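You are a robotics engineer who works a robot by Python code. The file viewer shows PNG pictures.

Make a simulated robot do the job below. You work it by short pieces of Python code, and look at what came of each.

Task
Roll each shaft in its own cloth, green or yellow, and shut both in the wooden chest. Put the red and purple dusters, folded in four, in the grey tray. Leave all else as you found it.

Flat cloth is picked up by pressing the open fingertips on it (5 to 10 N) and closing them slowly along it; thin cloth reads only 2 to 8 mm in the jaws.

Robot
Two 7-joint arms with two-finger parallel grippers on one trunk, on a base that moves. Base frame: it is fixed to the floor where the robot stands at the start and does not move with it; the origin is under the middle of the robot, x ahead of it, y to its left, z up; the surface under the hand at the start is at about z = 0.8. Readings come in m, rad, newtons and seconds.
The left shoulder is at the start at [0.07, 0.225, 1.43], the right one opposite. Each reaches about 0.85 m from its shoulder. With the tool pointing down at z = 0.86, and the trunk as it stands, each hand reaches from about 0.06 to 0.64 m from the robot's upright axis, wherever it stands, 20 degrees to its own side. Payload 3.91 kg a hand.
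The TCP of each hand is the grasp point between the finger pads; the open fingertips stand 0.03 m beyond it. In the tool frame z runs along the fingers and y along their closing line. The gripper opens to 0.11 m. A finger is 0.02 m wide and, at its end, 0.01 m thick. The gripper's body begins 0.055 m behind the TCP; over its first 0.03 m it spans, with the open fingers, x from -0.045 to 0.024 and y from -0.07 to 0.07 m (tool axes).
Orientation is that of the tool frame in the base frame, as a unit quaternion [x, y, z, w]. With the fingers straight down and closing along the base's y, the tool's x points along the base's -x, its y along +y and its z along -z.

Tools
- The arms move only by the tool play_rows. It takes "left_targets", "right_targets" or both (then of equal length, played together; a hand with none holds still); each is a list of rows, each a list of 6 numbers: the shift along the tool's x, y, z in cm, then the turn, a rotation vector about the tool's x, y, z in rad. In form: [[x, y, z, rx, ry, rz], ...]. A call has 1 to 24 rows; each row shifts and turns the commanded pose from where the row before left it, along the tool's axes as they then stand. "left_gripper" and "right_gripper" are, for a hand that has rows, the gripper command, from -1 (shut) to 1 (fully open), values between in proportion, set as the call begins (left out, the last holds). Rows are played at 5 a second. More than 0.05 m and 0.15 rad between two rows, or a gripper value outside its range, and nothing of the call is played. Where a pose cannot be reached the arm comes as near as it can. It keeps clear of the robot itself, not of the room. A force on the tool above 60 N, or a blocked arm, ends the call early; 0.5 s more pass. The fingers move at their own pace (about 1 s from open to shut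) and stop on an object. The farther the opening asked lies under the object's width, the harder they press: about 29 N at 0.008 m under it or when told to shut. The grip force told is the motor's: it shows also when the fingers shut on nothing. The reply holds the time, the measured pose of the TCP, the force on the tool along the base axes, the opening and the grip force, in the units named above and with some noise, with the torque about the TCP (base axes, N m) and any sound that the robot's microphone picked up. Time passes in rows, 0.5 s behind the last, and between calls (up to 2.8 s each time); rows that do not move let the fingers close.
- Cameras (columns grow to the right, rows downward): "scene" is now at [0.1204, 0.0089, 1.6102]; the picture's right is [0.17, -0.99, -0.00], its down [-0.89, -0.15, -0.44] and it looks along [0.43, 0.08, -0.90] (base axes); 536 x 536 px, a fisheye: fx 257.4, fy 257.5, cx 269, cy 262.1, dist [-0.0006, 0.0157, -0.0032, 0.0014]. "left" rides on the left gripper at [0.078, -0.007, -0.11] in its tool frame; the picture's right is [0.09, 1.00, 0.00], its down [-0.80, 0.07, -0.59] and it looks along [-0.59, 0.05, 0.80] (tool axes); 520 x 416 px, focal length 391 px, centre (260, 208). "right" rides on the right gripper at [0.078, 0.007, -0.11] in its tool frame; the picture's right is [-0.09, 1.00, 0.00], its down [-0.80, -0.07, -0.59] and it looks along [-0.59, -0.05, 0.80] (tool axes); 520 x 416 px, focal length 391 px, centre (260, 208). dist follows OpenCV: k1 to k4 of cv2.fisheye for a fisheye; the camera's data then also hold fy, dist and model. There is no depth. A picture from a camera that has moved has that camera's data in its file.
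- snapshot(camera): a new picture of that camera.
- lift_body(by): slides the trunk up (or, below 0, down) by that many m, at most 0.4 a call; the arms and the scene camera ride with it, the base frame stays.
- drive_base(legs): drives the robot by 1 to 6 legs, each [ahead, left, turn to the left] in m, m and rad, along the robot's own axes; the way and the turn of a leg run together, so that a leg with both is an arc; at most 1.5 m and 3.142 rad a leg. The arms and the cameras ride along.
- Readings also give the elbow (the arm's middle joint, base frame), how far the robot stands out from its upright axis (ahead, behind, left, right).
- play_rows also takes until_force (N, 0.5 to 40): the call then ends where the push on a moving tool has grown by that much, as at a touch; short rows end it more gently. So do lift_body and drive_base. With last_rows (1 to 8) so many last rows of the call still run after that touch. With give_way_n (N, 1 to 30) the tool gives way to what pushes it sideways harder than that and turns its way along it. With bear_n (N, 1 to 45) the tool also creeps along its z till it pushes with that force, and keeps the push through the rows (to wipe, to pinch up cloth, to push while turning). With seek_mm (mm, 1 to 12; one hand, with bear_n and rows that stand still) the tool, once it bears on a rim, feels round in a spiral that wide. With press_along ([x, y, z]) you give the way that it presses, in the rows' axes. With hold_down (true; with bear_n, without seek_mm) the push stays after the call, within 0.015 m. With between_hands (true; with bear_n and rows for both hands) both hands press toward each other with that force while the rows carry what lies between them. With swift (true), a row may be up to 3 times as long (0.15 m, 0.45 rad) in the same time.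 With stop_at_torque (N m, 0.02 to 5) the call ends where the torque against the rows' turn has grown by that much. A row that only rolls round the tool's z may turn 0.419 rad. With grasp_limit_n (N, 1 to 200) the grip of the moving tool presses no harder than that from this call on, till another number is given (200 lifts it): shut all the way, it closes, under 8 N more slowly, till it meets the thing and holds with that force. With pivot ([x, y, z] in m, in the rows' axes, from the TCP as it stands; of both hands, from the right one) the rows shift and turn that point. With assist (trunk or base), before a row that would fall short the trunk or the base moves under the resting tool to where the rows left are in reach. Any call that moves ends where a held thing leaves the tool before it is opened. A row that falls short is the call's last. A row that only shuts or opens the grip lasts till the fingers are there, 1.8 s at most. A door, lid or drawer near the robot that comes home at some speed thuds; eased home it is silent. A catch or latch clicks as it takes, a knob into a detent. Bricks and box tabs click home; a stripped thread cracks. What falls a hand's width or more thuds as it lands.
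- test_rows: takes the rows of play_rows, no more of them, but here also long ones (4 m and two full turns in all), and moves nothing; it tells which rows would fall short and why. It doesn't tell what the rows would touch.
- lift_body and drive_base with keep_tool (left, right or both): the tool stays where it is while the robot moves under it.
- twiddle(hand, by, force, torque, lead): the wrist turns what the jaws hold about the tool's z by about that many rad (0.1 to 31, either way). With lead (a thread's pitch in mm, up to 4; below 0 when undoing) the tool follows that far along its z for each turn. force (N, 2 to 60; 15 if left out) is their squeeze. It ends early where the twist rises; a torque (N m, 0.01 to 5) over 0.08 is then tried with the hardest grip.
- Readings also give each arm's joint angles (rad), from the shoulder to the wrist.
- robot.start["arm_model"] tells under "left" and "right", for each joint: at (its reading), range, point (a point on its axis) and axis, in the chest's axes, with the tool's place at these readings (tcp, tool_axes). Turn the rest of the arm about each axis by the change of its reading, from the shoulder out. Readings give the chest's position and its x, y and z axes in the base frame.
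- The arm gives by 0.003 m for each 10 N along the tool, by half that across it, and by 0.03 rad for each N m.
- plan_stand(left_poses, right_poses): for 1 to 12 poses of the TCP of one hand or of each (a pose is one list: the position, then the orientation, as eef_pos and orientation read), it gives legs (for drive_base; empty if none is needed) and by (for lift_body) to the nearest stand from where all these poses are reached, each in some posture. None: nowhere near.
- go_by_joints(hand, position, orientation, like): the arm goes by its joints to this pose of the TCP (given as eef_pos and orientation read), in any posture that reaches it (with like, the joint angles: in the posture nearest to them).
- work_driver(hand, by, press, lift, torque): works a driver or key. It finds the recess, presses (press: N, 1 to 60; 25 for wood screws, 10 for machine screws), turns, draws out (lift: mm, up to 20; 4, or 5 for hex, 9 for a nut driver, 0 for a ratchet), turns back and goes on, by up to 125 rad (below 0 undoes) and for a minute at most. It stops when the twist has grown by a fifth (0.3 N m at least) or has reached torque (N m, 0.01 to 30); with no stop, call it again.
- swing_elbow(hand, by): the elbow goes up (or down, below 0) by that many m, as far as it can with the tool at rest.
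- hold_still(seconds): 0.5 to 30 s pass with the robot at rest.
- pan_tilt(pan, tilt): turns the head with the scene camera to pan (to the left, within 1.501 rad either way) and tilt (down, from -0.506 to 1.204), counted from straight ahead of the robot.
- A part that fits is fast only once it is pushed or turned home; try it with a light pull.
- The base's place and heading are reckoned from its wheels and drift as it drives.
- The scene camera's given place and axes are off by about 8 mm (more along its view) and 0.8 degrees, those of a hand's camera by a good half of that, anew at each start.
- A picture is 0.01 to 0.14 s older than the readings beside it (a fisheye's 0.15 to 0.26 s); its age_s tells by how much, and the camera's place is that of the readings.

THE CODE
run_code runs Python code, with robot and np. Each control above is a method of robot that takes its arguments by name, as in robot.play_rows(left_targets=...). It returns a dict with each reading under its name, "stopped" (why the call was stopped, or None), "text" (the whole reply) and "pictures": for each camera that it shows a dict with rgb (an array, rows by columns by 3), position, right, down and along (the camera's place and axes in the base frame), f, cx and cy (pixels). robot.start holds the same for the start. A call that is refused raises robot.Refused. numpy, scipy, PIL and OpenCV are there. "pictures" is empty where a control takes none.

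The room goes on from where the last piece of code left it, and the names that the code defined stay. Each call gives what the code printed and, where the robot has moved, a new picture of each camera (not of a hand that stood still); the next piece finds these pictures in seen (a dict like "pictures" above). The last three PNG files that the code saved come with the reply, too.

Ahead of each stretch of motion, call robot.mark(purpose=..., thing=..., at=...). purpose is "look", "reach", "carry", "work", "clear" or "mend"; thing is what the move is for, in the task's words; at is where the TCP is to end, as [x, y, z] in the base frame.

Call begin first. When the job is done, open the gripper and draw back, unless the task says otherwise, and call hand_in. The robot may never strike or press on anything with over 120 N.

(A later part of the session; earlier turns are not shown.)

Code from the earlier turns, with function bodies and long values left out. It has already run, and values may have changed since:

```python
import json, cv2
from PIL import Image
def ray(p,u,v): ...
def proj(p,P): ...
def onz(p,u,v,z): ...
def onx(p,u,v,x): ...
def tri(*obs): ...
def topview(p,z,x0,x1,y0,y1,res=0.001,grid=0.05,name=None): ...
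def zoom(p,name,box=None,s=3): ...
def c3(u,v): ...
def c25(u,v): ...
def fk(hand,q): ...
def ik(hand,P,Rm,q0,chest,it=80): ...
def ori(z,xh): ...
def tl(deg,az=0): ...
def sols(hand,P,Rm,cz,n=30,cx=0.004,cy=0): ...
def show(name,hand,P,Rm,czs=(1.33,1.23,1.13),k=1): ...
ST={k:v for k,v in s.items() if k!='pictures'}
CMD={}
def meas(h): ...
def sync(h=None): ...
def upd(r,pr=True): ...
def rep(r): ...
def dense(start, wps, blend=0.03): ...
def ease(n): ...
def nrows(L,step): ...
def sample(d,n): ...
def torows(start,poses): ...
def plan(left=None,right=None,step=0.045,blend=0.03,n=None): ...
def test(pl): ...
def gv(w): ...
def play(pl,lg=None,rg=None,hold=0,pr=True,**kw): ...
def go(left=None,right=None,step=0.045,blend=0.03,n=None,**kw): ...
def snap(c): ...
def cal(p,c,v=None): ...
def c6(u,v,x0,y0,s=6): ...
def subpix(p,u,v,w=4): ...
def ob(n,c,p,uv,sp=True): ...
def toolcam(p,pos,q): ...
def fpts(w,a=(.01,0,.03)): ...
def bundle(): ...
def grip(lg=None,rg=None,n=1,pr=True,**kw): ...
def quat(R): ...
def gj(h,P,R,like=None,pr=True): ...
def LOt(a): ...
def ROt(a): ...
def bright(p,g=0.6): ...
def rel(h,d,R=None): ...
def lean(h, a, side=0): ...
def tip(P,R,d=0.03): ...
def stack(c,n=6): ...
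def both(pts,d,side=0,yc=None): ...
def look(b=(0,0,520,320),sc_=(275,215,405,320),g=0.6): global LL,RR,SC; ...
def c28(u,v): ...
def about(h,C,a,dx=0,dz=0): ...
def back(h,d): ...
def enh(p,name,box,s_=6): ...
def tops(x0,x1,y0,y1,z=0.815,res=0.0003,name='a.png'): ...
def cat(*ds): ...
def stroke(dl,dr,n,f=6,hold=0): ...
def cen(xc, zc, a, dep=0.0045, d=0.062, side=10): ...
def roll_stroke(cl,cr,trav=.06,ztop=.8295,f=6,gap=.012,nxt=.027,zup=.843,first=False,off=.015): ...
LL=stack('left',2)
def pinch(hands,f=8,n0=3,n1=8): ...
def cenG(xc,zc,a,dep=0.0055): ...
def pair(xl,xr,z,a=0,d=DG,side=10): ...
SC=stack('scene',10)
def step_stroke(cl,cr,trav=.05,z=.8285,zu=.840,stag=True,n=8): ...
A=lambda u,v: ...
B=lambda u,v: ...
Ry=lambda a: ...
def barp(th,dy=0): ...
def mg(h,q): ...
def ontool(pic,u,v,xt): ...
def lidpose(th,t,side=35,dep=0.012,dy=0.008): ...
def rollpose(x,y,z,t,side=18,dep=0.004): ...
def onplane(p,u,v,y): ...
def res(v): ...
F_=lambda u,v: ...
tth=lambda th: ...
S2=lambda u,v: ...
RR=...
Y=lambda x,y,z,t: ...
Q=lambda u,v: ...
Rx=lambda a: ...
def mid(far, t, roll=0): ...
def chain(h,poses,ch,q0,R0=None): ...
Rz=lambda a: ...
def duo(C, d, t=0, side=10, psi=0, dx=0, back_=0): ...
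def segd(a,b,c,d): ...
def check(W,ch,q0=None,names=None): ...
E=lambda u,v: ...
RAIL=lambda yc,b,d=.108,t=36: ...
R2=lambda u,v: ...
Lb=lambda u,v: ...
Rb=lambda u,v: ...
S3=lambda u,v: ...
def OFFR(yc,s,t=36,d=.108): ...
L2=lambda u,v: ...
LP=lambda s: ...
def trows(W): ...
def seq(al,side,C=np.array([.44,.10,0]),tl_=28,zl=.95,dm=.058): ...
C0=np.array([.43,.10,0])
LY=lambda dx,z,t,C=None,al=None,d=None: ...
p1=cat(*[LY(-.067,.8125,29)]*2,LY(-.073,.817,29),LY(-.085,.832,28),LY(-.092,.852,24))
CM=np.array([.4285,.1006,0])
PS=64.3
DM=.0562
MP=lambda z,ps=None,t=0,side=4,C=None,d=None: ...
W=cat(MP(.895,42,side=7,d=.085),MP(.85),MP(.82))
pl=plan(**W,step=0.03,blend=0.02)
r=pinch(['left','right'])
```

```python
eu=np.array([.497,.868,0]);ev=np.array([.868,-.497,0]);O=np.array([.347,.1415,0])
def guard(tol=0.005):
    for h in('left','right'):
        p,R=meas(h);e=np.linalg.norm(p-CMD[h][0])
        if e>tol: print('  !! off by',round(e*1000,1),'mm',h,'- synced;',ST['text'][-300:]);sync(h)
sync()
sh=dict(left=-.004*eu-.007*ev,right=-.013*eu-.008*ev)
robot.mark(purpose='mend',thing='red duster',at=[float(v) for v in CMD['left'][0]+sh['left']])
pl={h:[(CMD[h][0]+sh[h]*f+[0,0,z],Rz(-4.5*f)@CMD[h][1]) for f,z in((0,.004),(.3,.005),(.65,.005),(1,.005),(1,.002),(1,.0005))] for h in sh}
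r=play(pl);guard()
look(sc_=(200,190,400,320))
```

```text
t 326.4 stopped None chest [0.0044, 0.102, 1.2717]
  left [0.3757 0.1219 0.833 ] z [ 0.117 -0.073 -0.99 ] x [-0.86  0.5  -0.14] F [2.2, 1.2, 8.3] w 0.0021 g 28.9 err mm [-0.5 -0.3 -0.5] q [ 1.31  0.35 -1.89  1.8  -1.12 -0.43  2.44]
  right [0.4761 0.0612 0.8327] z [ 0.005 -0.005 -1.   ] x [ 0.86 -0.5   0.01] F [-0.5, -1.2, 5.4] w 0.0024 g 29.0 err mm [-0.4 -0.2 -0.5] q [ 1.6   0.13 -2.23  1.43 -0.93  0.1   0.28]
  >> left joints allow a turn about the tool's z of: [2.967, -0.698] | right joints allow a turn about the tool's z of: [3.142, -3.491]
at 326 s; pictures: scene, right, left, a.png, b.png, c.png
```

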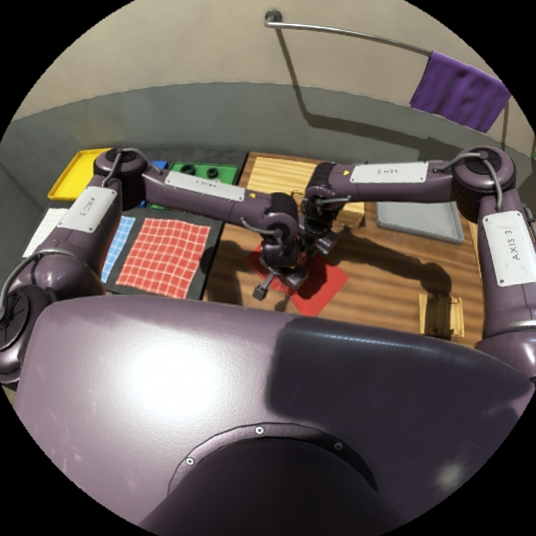

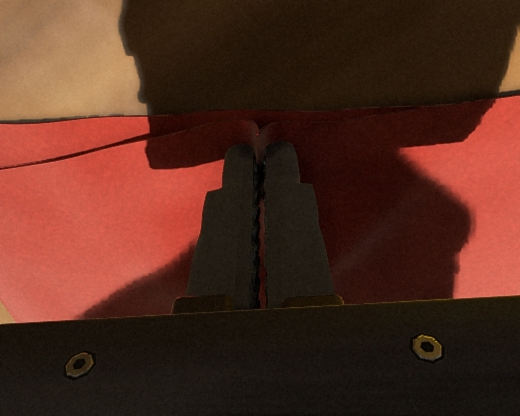

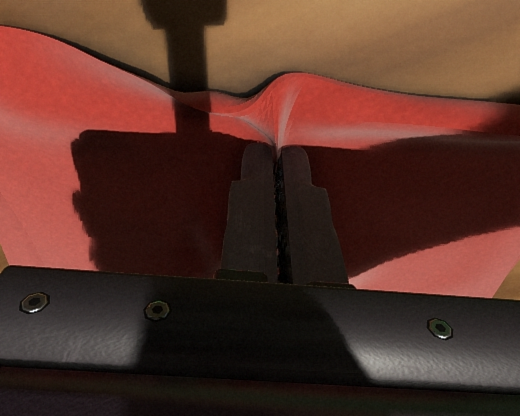

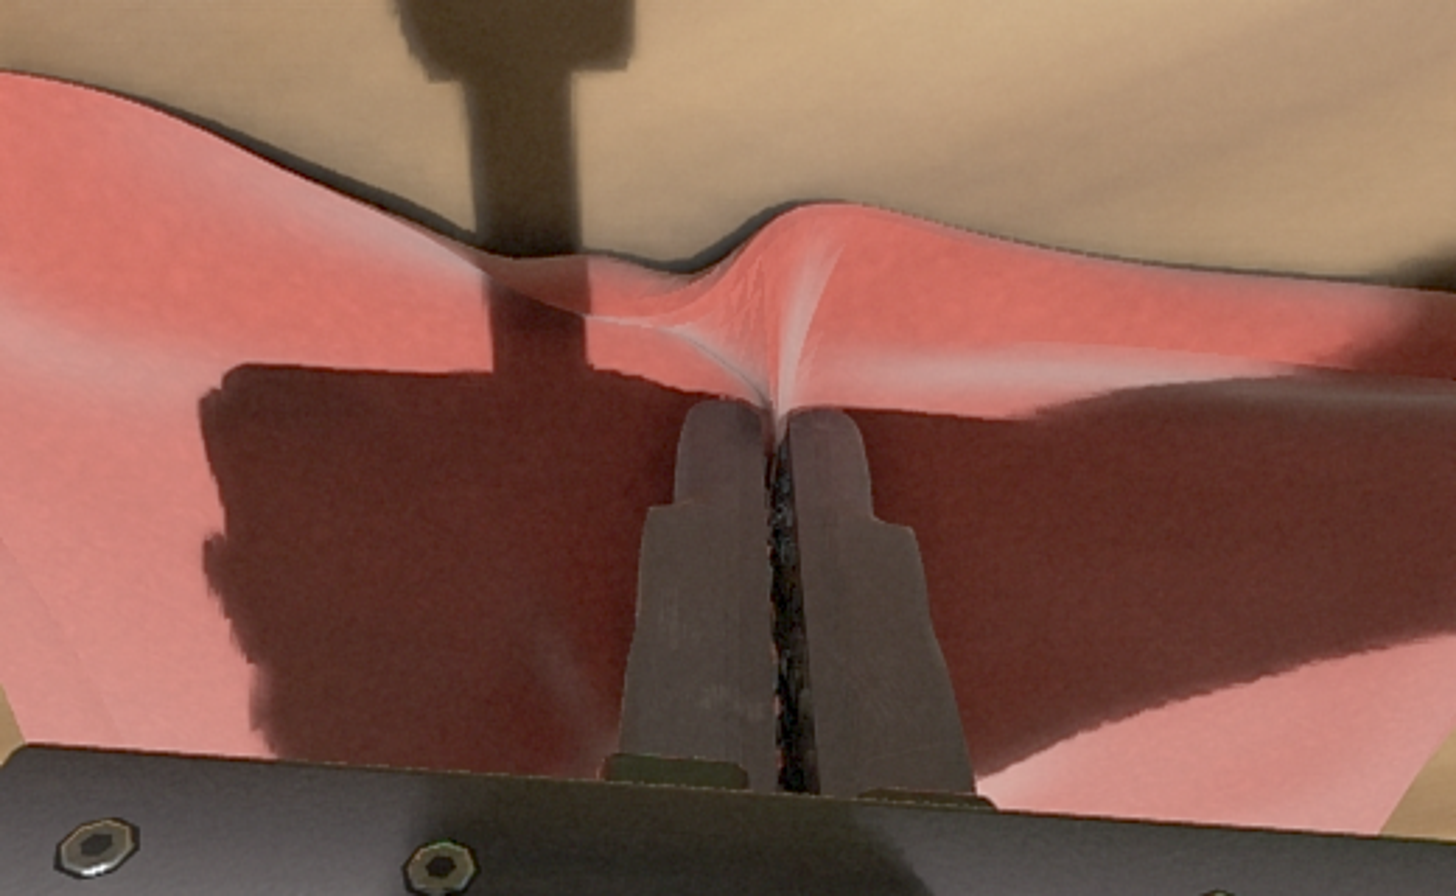

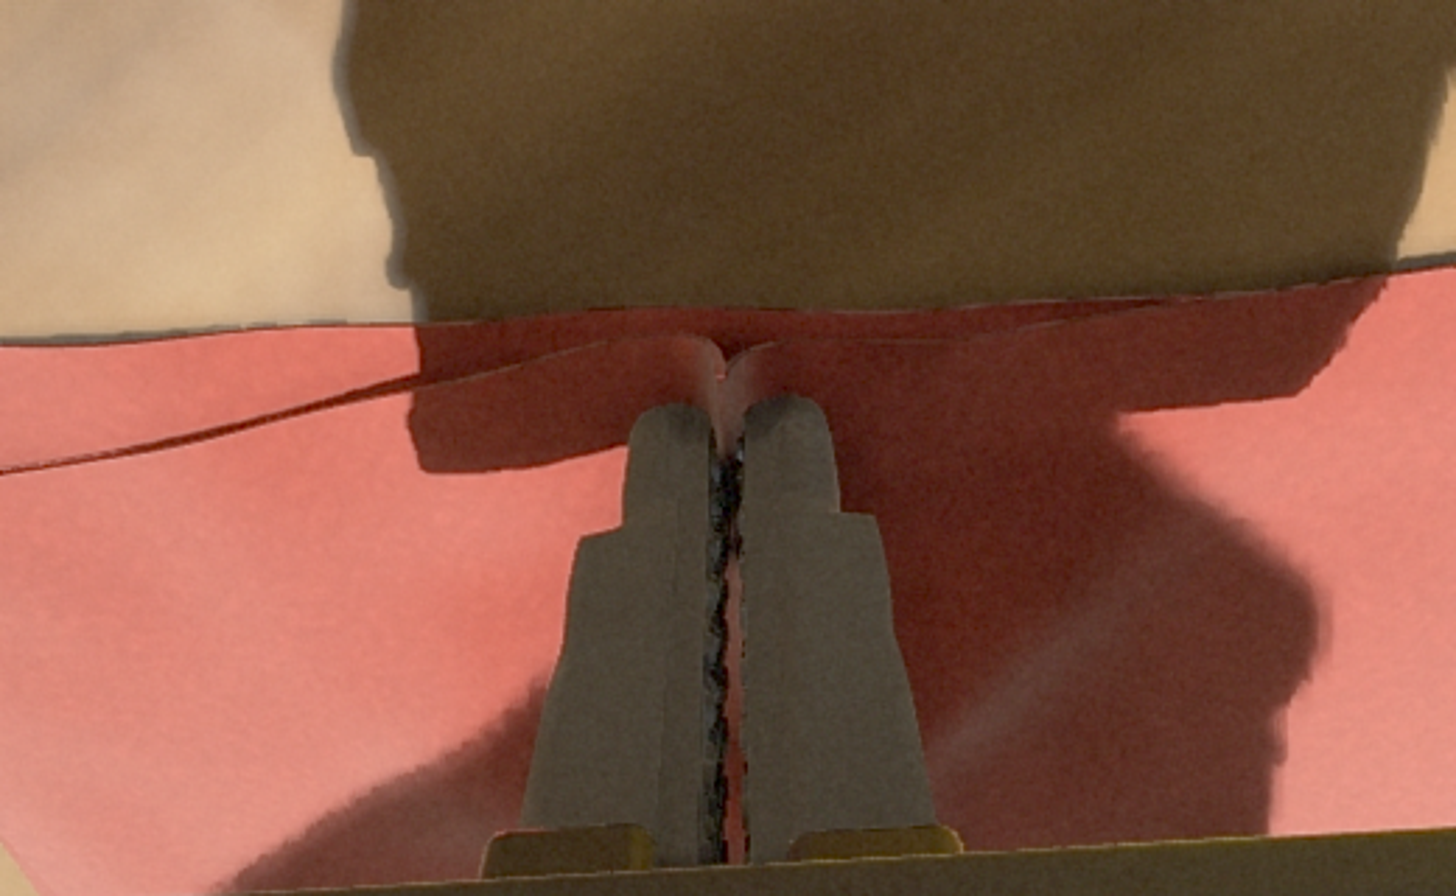

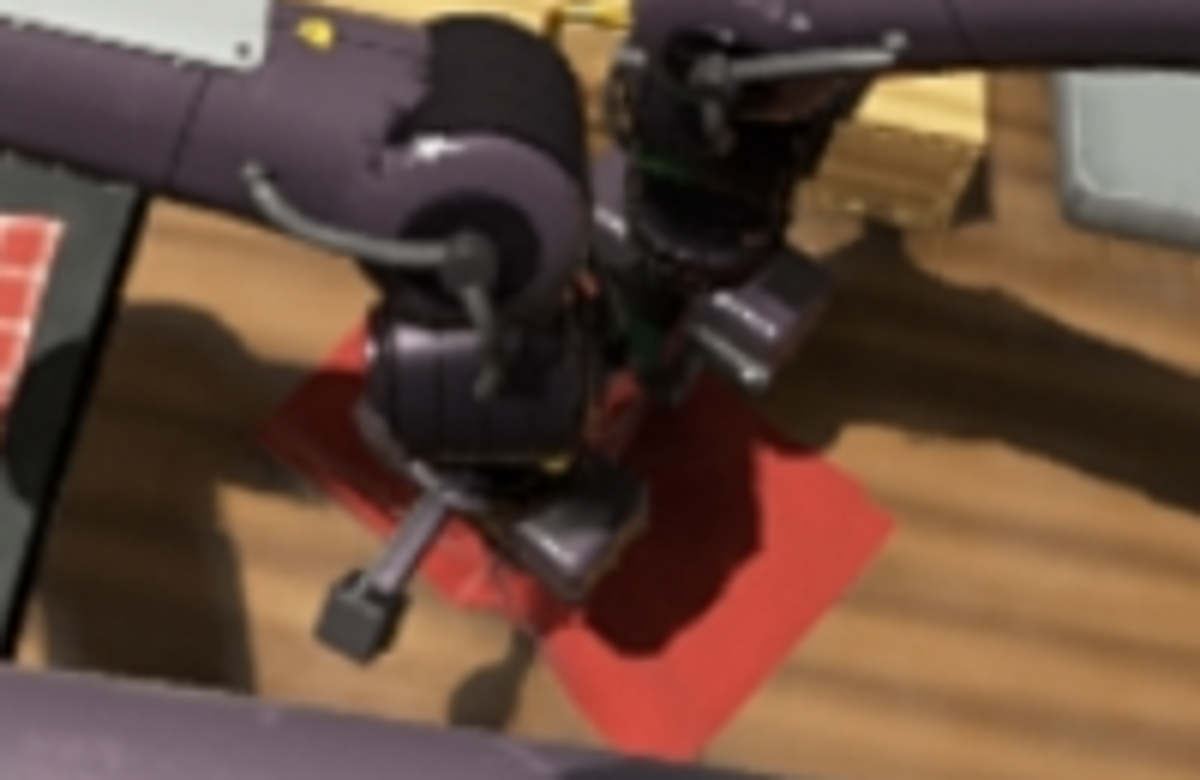

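```python
sync()
pl={'right':[(CMD['right'][0]-.0055*ev*f+[0,0,z],CMD['right'][1]) for f,z in((0,.007),(.5,.008),(1,.007),(1,.003),(1,.0))]}
r=play(pl,pr=False);guard()
r=play({h:[CMD[h]]*6 for h in('left','right')},lg=0.04,rg=0.04,grasp_limit_n=200)
r=go(left=[rel('left',[0,0,.02])],right=[rel('right',[0,0,.02])],n=2);sync()
look(sc_=(200,190,400,320))
```

```text
t 330.9 stopped None chest [0.0056, 0.1018, 1.2714]
  left [0.3762 0.1217 0.8334] z [ 0.112 -0.074 -0.991] x [-0.86  0.5  -0.13] F [1.6, -1.2, -1.2] w 0.04 g 0.0 err mm [ 0.5 -0.2  0.4] q [ 1.31  0.35 -1.89  1.8  -1.13 -0.43  2.44]
  right [0.4722 0.0642 0.8332] z [ 0.001 -0.004 -1.   ] x [ 0.87 -0.5   0.  ] F [-0.4, -2.8, 1.8] w 0.0401 g 0.0 err mm [0.9 0.3 0.5] q [ 1.6   0.13 -2.22  1.44 -0.94  0.1   0.29]
  >> left joints allow a turn about the tool's z of: [2.793, -0.698] | right joints allow a turn about the tool's z of: [2.967, -3.491]
t 331.7 stopped None chest [0.0057, 0.1019, 1.2713]
  left [0.376  0.1221 0.8496] z [ 0.112 -0.074 -0.991] x [-0.86  0.5  -0.13] F [1.8, -1.3, -2.8] w 0.0401 g 0.0 err mm [ 0.3  0.2 -3.4] q [ 1.34  0.37 -1.86  1.84 -1.17 -0.42  2.47]
  right [0.4713 0.0636 0.85  ] z [ 0.001 -0.004 -1.   ] x [ 0.87 -0.5   0.  ] F [-0.2, -1.3, 0.4] w 0.0404 g 0.0 err mm [-0.  -0.3 -2.7] q [ 1.63  0.15 -2.2   1.48 -0.96  0.1   0.3 ]
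  >> left joints allow a turn about the tool's z of: [2.793, -0.698] | right joints allow a turn about the tool's z of: [2.967, -3.491]
at 332 s; pictures: scene, right, left, a.png, b.png, c.png
```

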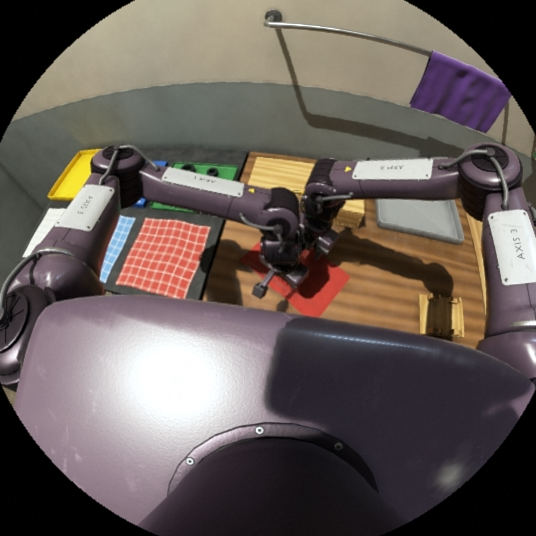

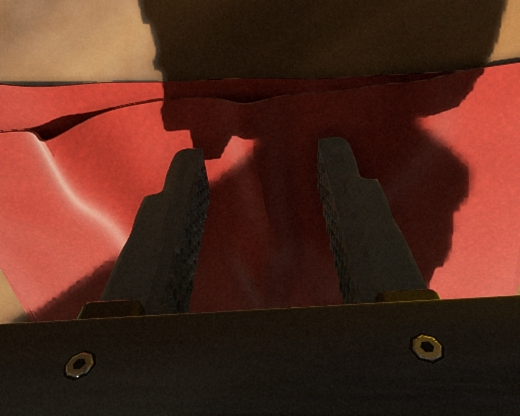

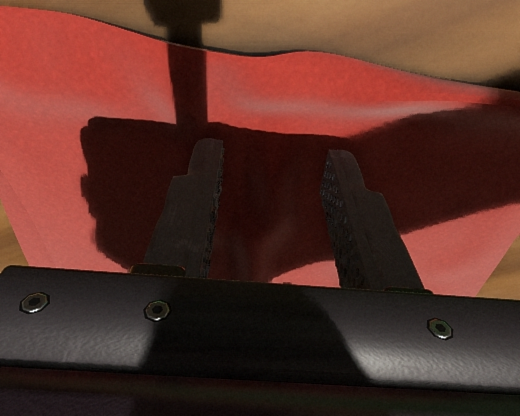

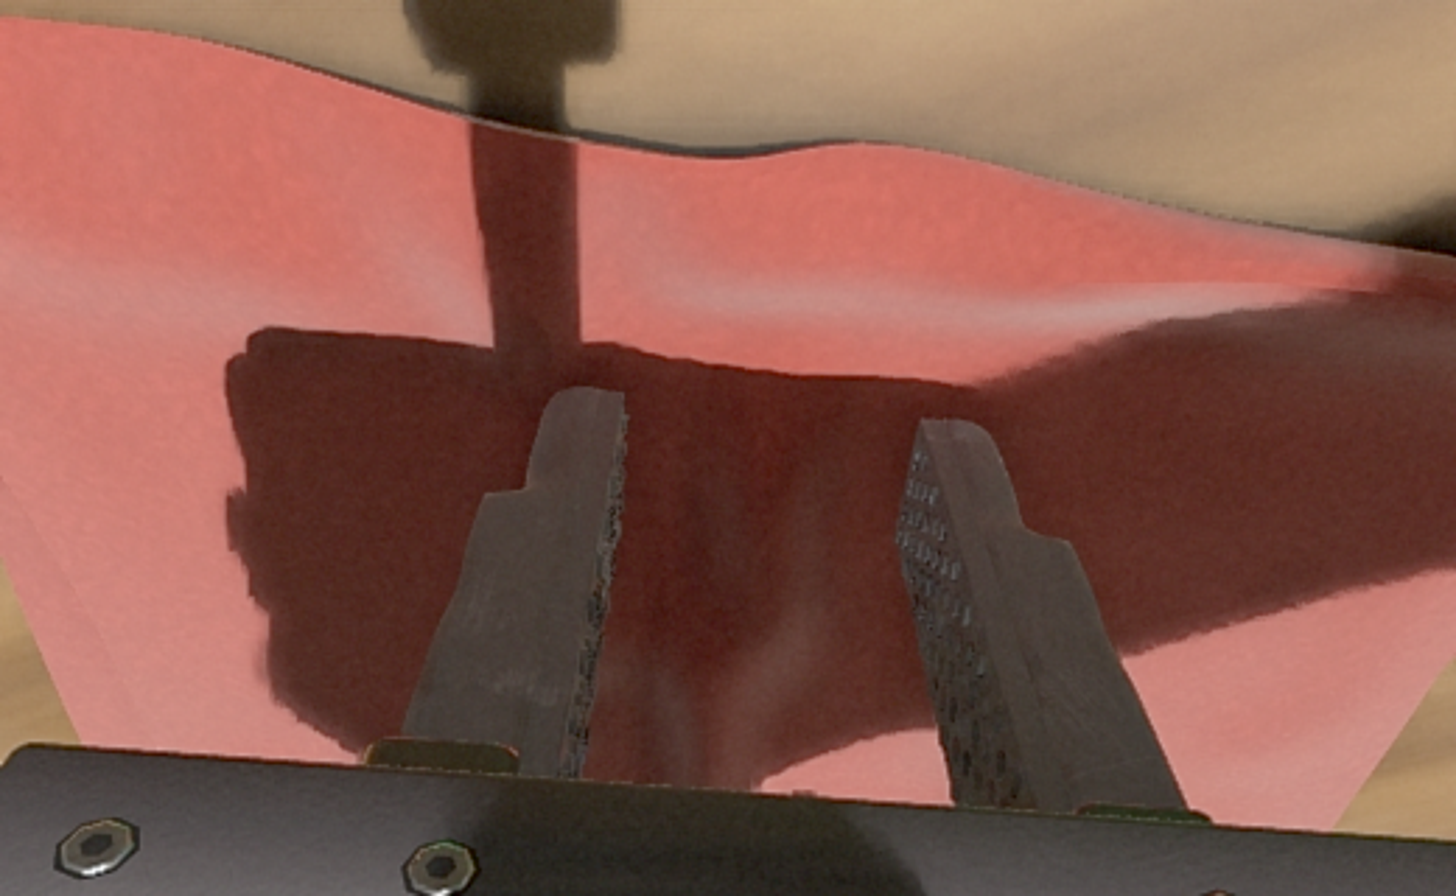

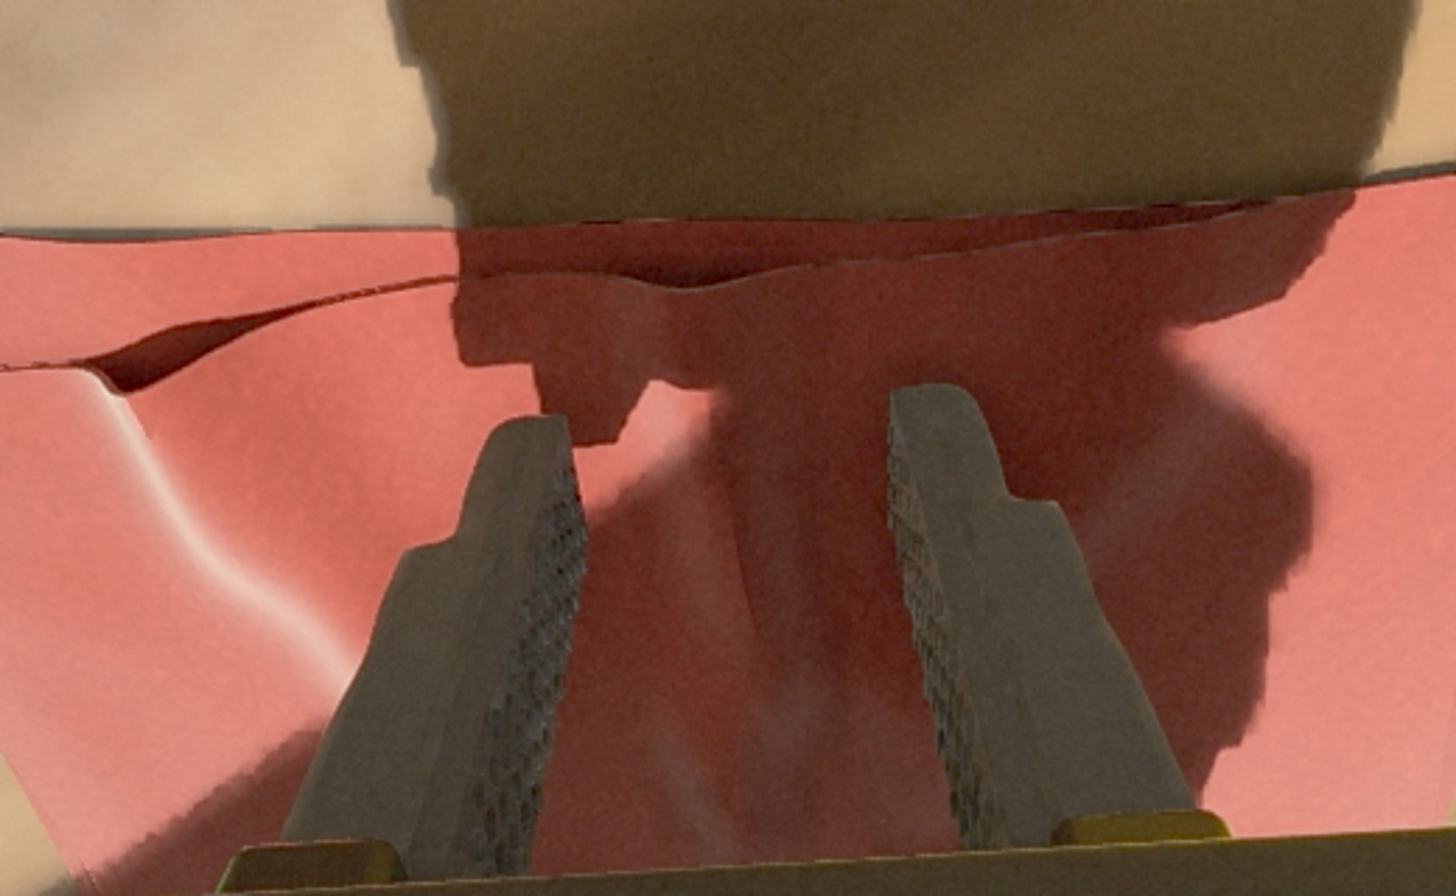

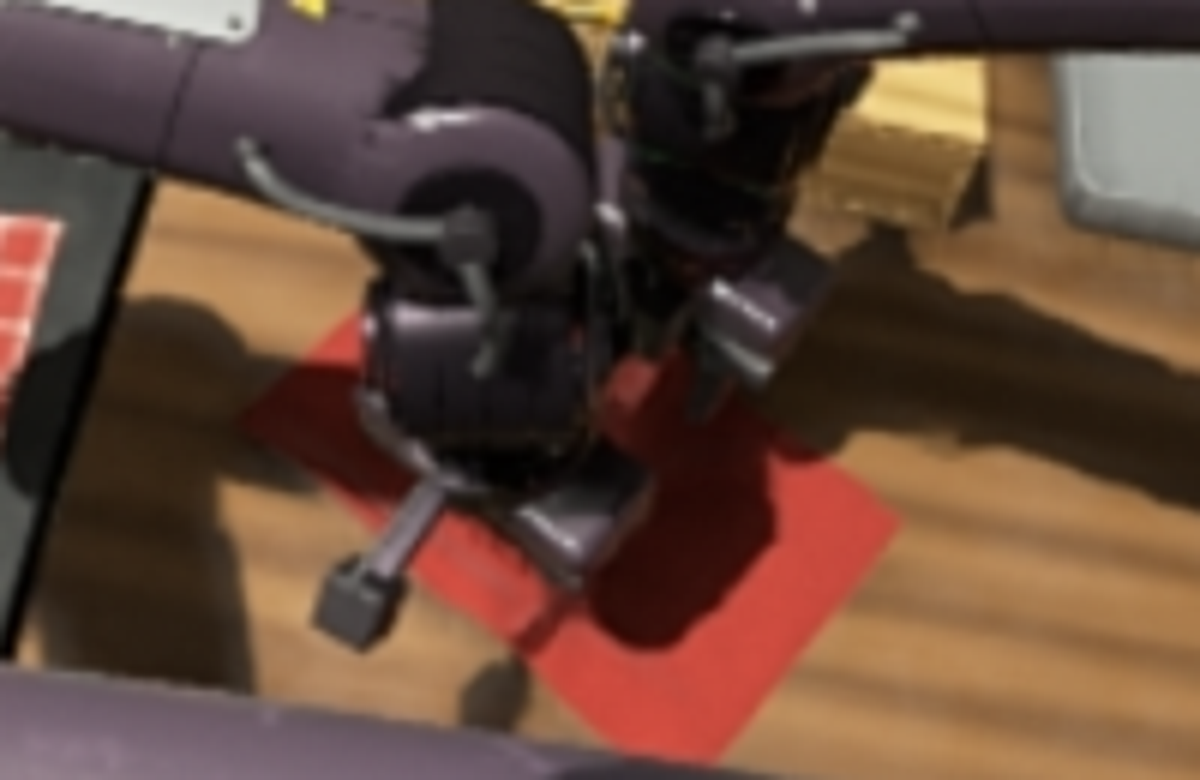

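```python
def uvview(p,O,eu,ev,z=0.803,u0=-.17,u1=.17,v0=-.03,v1=.21,res=.0003,g=.02):
    vs=np.arange(v1,v0,-res);us=np.arange(u1,u0,-res);V,U=np.meshgrid(vs,us,indexing='ij')
    P=O[None]+U.ravel()[:,None]*eu+V.ravel()[:,None]*ev;P[:,2]=z
    uv=proj(p,P).astype(np.float32)
    im=cv2.remap(np.ascontiguousarray(p['rgb']),uv[:,0].reshape(U.shape),uv[:,1].reshape(U.shape),cv2.INTER_CUBIC);ov=im.copy()
    gv_=np.arange(np.ceil(v0/g)*g,v1,g);gu=np.arange(np.ceil(u0/g)*g,u1,g)
    for a in gv_: k=int(round((v1-a)/res));cv2.line(ov,(0,k),(im.shape[1],k),(255,255,255),1)
    for a in gu: k=int(round((u1-a)/res));cv2.line(ov,(k,0),(k,im.shape[0]),(255,255,255),1)
    im=cv2.addWeighted(im,.75,ov,.25,0)
    for a in gv_: cv2.putText(im,'%.2f'%a,(2,int(round((v1-a)/res))-2),0,.4,(0,255,255),1)
    for a in gu: cv2.putText(im,'%.2f'%a,(int(round((u1-a)/res))+1,12),0,.36,(0,255,255),1)
    return im
def uvs(O,eu,ev,**k):
    for p,n in((bright(LL,.55),'a.png'),(bright(RR,.55),'b.png'),(SC,'c.png')): Image.fromarray(uvview(p,O,eu,ev,**k)).save(n)
UV=lambda P:(round(float((P-O)@eu),4),round(float((P-O)@ev),4))
uvs(O,eu,ev)
R2=lambda u,v:(RR,u/2.8,v/2.8);L2=lambda u,v:(LL,u/2.8,v/2.8)
print('bottom',[UV(onz(*R2(*q),.8015)) for q in((500,229),(700,222),(920,217),(1050,209))])
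print('top',[UV(onz(*R2(*q),.8028)) for q in((500,273),(580,273),(800,267),(920,258),(1050,241))])
print('fold',[UV(onz(*L2(*q),.804)) for q in((470,120),(580,143),(720,157),(860,143),(1000,166),(1100,193))])
```

```text
bottom [(0.0224, 0.1756), (-0.0045, 0.1741), (-0.0339, 0.1721), (-0.0511, 0.1716)]
top [(0.0234, 0.1701), (0.0125, 0.1691), (-0.0175, 0.1672), (-0.0337, 0.167), (-0.0512, 0.1677)]
fold [(-0.0455, -0.0005), (-0.0313, 0.0011), (-0.0129, 0.0011), (0.0051, -0.0025), (0.024, -0.0013), (0.0382, 0.001)]
at 332 s; pictures: a.png, b.png, c.png
```

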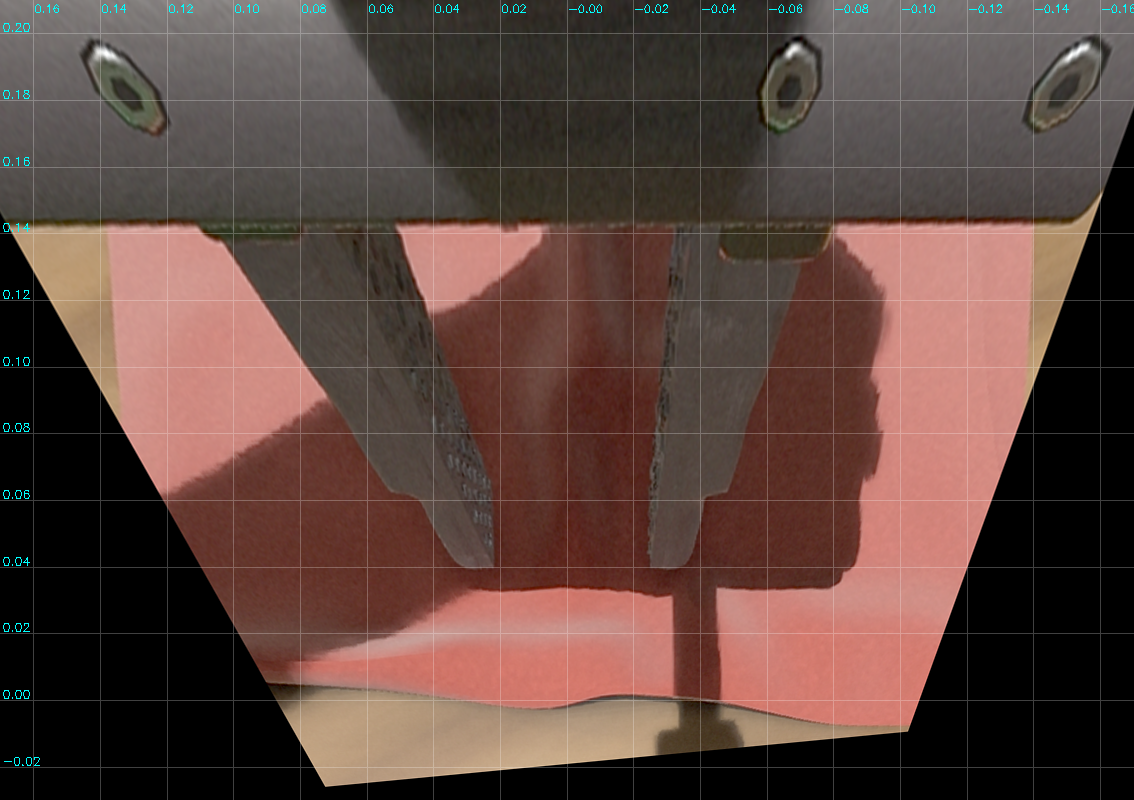

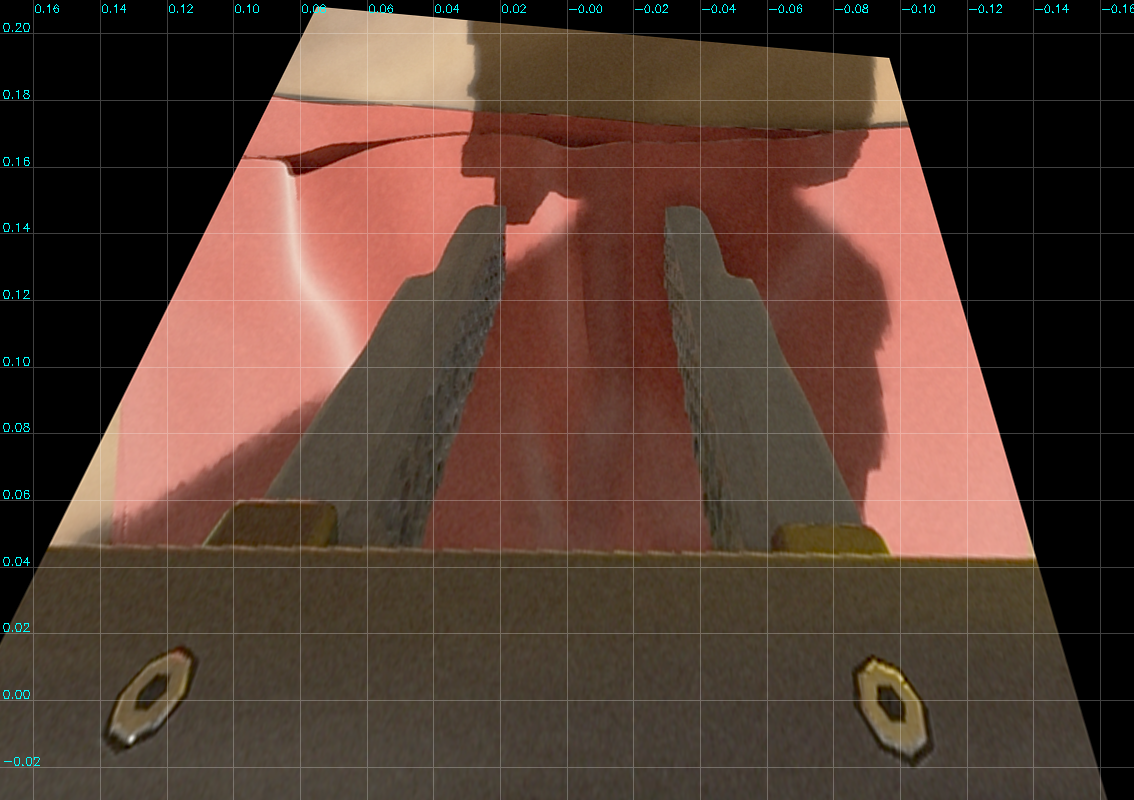

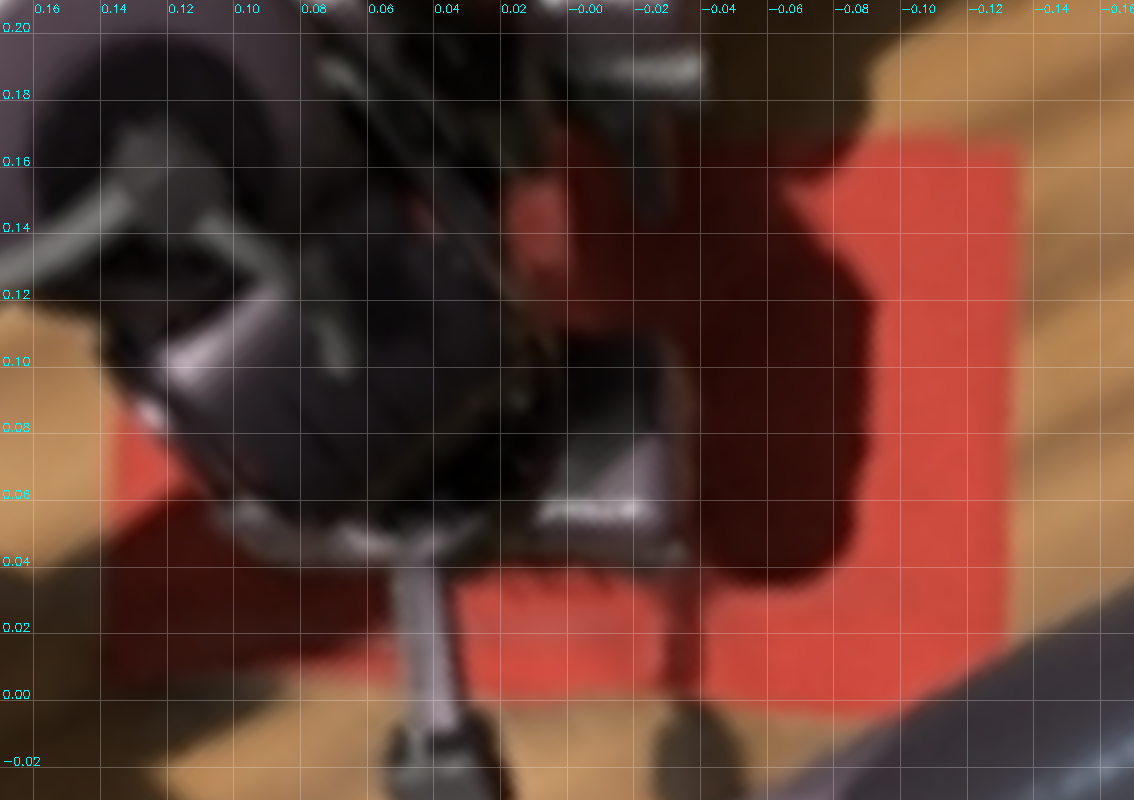

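```python
def EP(z,vl=.0068,vr=.1653,ul=0.,ur=0.,sl=12,sr=15,pl_=60,pr_=56.5):
    return dict(left=[tip(O+ul*eu+vl*ev+[0,0,z],Rz(pl_)@lean('left',0,sl))],right=[tip(O+ur*eu+vr*ev+[0,0,z],Rz(pr_)@lean('right',0,sr))])
CM=O+.086*ev;DM=.0792
print(trows(cat(EP(.818),EP(.805),EP(.88),MP(.955,50,side=10),MP(.99,25,8,8,C=CM+[.03,0,0]),MP(1.0,0,20,6,C=CM+[.08,0,0]))))
W=cat(EP(.822,vl=.015,vr=.163),EP(.812))
pl=plan(**W,n=5,blend=0.005)
robot.mark(purpose='mend',thing='red duster',at=[float(v) for v in EP(.805)['left'][0][0]])
r=play(pl);guard()
look(sc_=None)
for h in('left','right'):
    p,R=meas(h);print(h,'outer edge',UV(p+.03*R[:,2]+.01*R[:,0]),(p+.03*R[:,2]+.01*R[:,0])[2].round(4))
```

```text
every row is in reach
t 333.1 stopped None chest [0.0061, 0.1021, 1.2714]
  left [0.3476 0.1416 0.8408] z [ 0.185 -0.108 -0.977] x [-0.84  0.49 -0.21] F [1.3, -1.9, 0.5] w 0.0401 g 0.1 err mm [ 0.1  0.4 -0.5] q [ 1.3   0.46 -1.92  1.99 -1.08 -0.59  2.47]
  right [0.4977 0.0555 0.8411] z [-0.219  0.134 -0.967] x [ 0.81 -0.53 -0.26] F [-0.9, 0.3, 0.1] w 0.0404 g 0.1 err mm [0.7 0.4 0.1] q [ 1.55  0.16 -2.19  1.19 -0.95  0.45  0.12]
  >> left joints allow a turn about the tool's z of: [5.76, -0.698] | right joints allow a turn about the tool's z of: [3.142, -3.316]
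left outer edge (0.0004, -0.0029) 0.8094
right outer edge (-0.0001, 0.1755) 0.8095
at 333 s; pictures: scene, right, left, a.png, b.png
```

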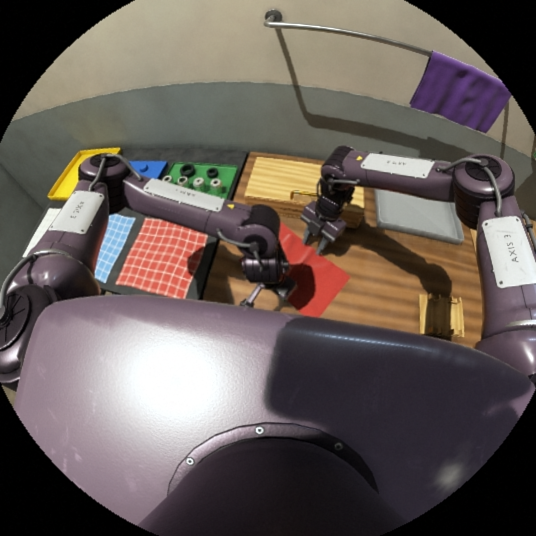

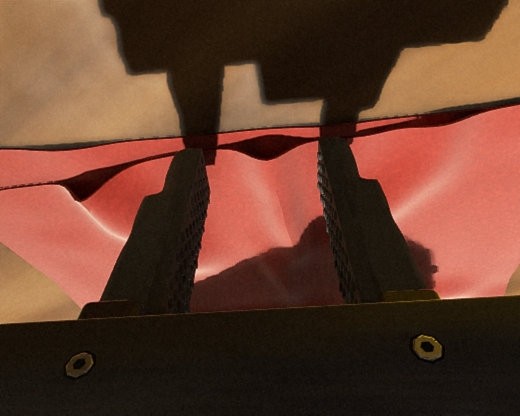

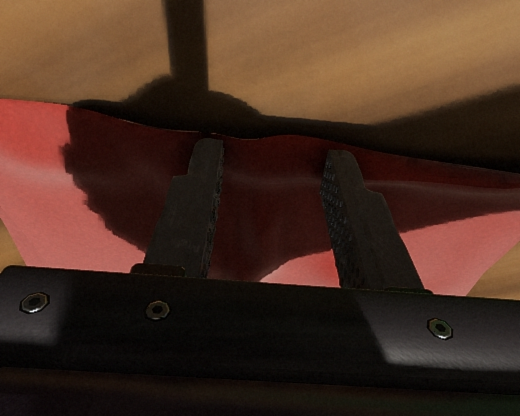

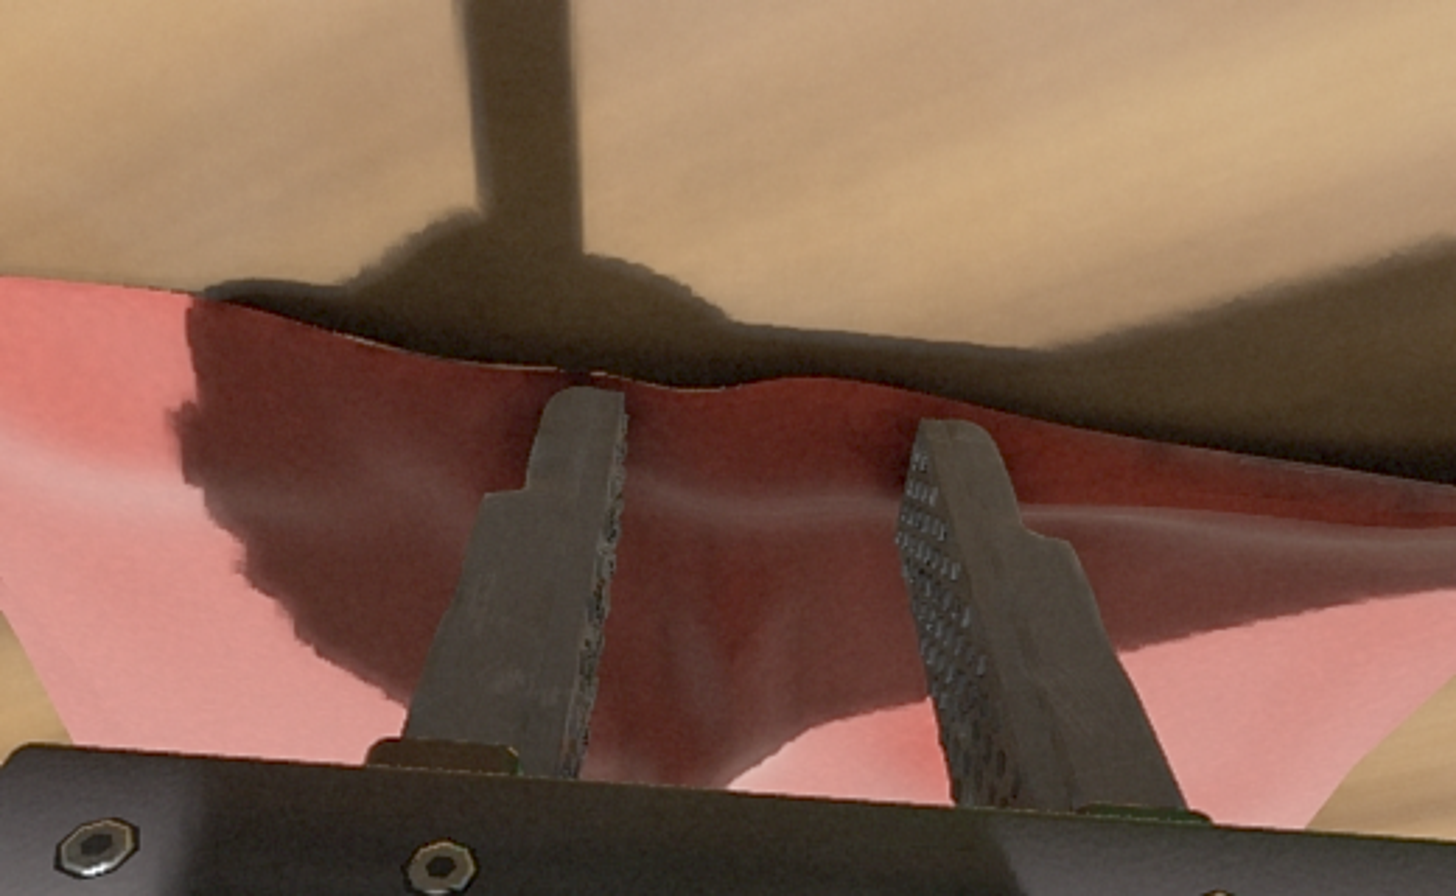

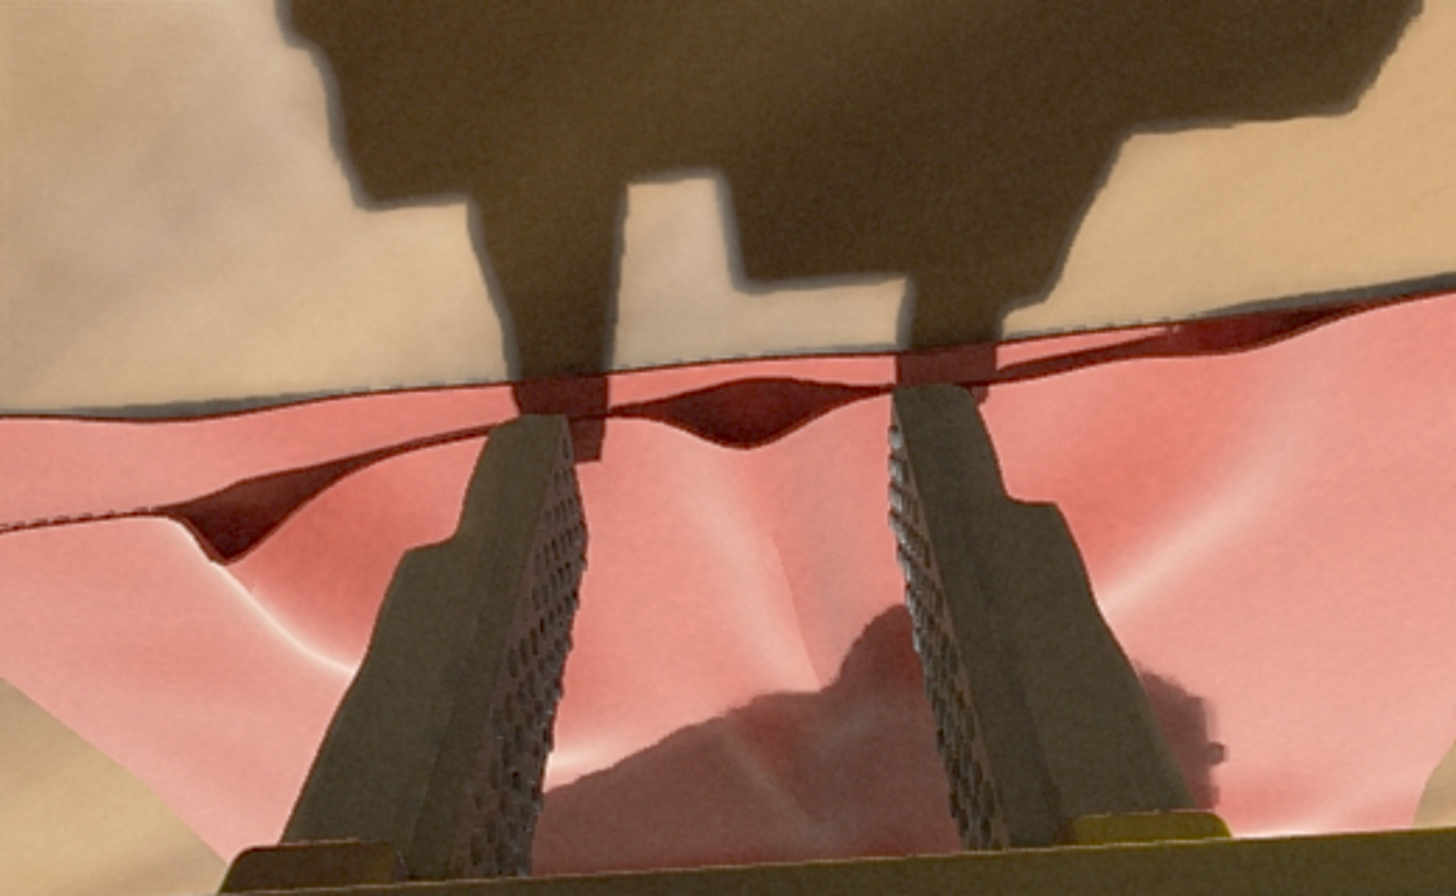

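```python
R2=lambda u,v:(RR,u/2.8,v/2.8);L2=lambda u,v:(LL,u/2.8,v/2.8)
b_=[UV(onz(*R2(*q),.8015)) for q in((510,382),(610,372),(900,352),(1000,343))];t_=[UV(onz(*R2(*q),.8028)) for q in((490,428),(610,417),(890,389),(1000,381))]
f_=[UV(onz(*L2(*q),.804)) for q in((520,370),(620,380),(920,392),(1000,412))]
print('bottom',b_,'\ntop',t_,'\nfold',f_)
vr=np.mean([a[1] for a in b_])+.001-.0097;vl=np.mean([a[1] for a in f_])-.003+.0098;print(vl,vr)
if abs(vr-.1653)<.004 and abs(vl-.0068)<.005:
    robot.mark(purpose='work',thing='red duster',at=[float(v) for v in EP(.805,vl,vr)['left'][0][0]])
    W=EP(.8058,vl,vr)
    r=go(**W,n=2);guard()
    r=pinch(['left','right'],f=7)
look(sc_=None)
```

```text
bottom [(0.0285, 0.1771), (0.0148, 0.1764), (-0.0241, 0.1732), (-0.0374, 0.1724)] 
top [(0.0333, 0.1705), (0.0164, 0.1697), (-0.0225, 0.168), (-0.0375, 0.1668)] 
fold [(-0.0358, -0.0006), (-0.0215, -0.0003), (0.0218, -0.0027), (0.0342, -0.0003)]
0.0058249999999999994 0.16607500000000003
t 334.0 stopped None chest [0.006, 0.1021, 1.2714]
  left [0.3462 0.1424 0.8344] z [ 0.183 -0.107 -0.977] x [-0.84  0.49 -0.21] F [-0.4, -1.3, 1.0] w 0.0401 g 0.0 err mm [-0.5  0.7 -0.7] q [ 1.29  0.46 -1.93  1.98 -1.07 -0.6   2.45]
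  right [0.4979 0.0551 0.8345] z [-0.217  0.133 -0.967] x [ 0.81 -0.53 -0.25] F [-1.3, 1.4, -0.3] w 0.0404 g 0.2 err mm [ 0.3  0.4 -0.3] q [ 1.53  0.15 -2.19  1.18 -0.94  0.45  0.12]
  >> left joints allow a turn about the tool's z of: [5.76, -0.698] | right joints allow a turn about the tool's z of: [3.316, -3.316]
t 338.1 stopped None chest [0.0043, 0.1024, 1.2714]
  left [0.3476 0.1412 0.8327] z [ 0.185 -0.11  -0.977] x [-0.84  0.49 -0.21] F [1.3, 1.3, 7.7] w 0.0035 g 28.5 err mm [ 1.1 -0.1 -0.1] q [ 1.28  0.46 -1.92  1.96 -1.06 -0.6   2.44]
  right [0.498  0.0567 0.8325] z [-0.21   0.142 -0.967] x [ 0.81 -0.53 -0.25] F [-0.2, 0.2, 7.0] w 0.0022 g 29.1 err mm [-0.2  1.2 -0.1] q [ 1.52  0.15 -2.19  1.17 -0.93  0.44  0.11]
  >> left joints allow a turn about the tool's z of: [5.76, -0.698] | right joints allow a turn about the tool's z of: [3.316, -3.316]
at 338 s; pictures: scene, right, left, a.png, b.png
```

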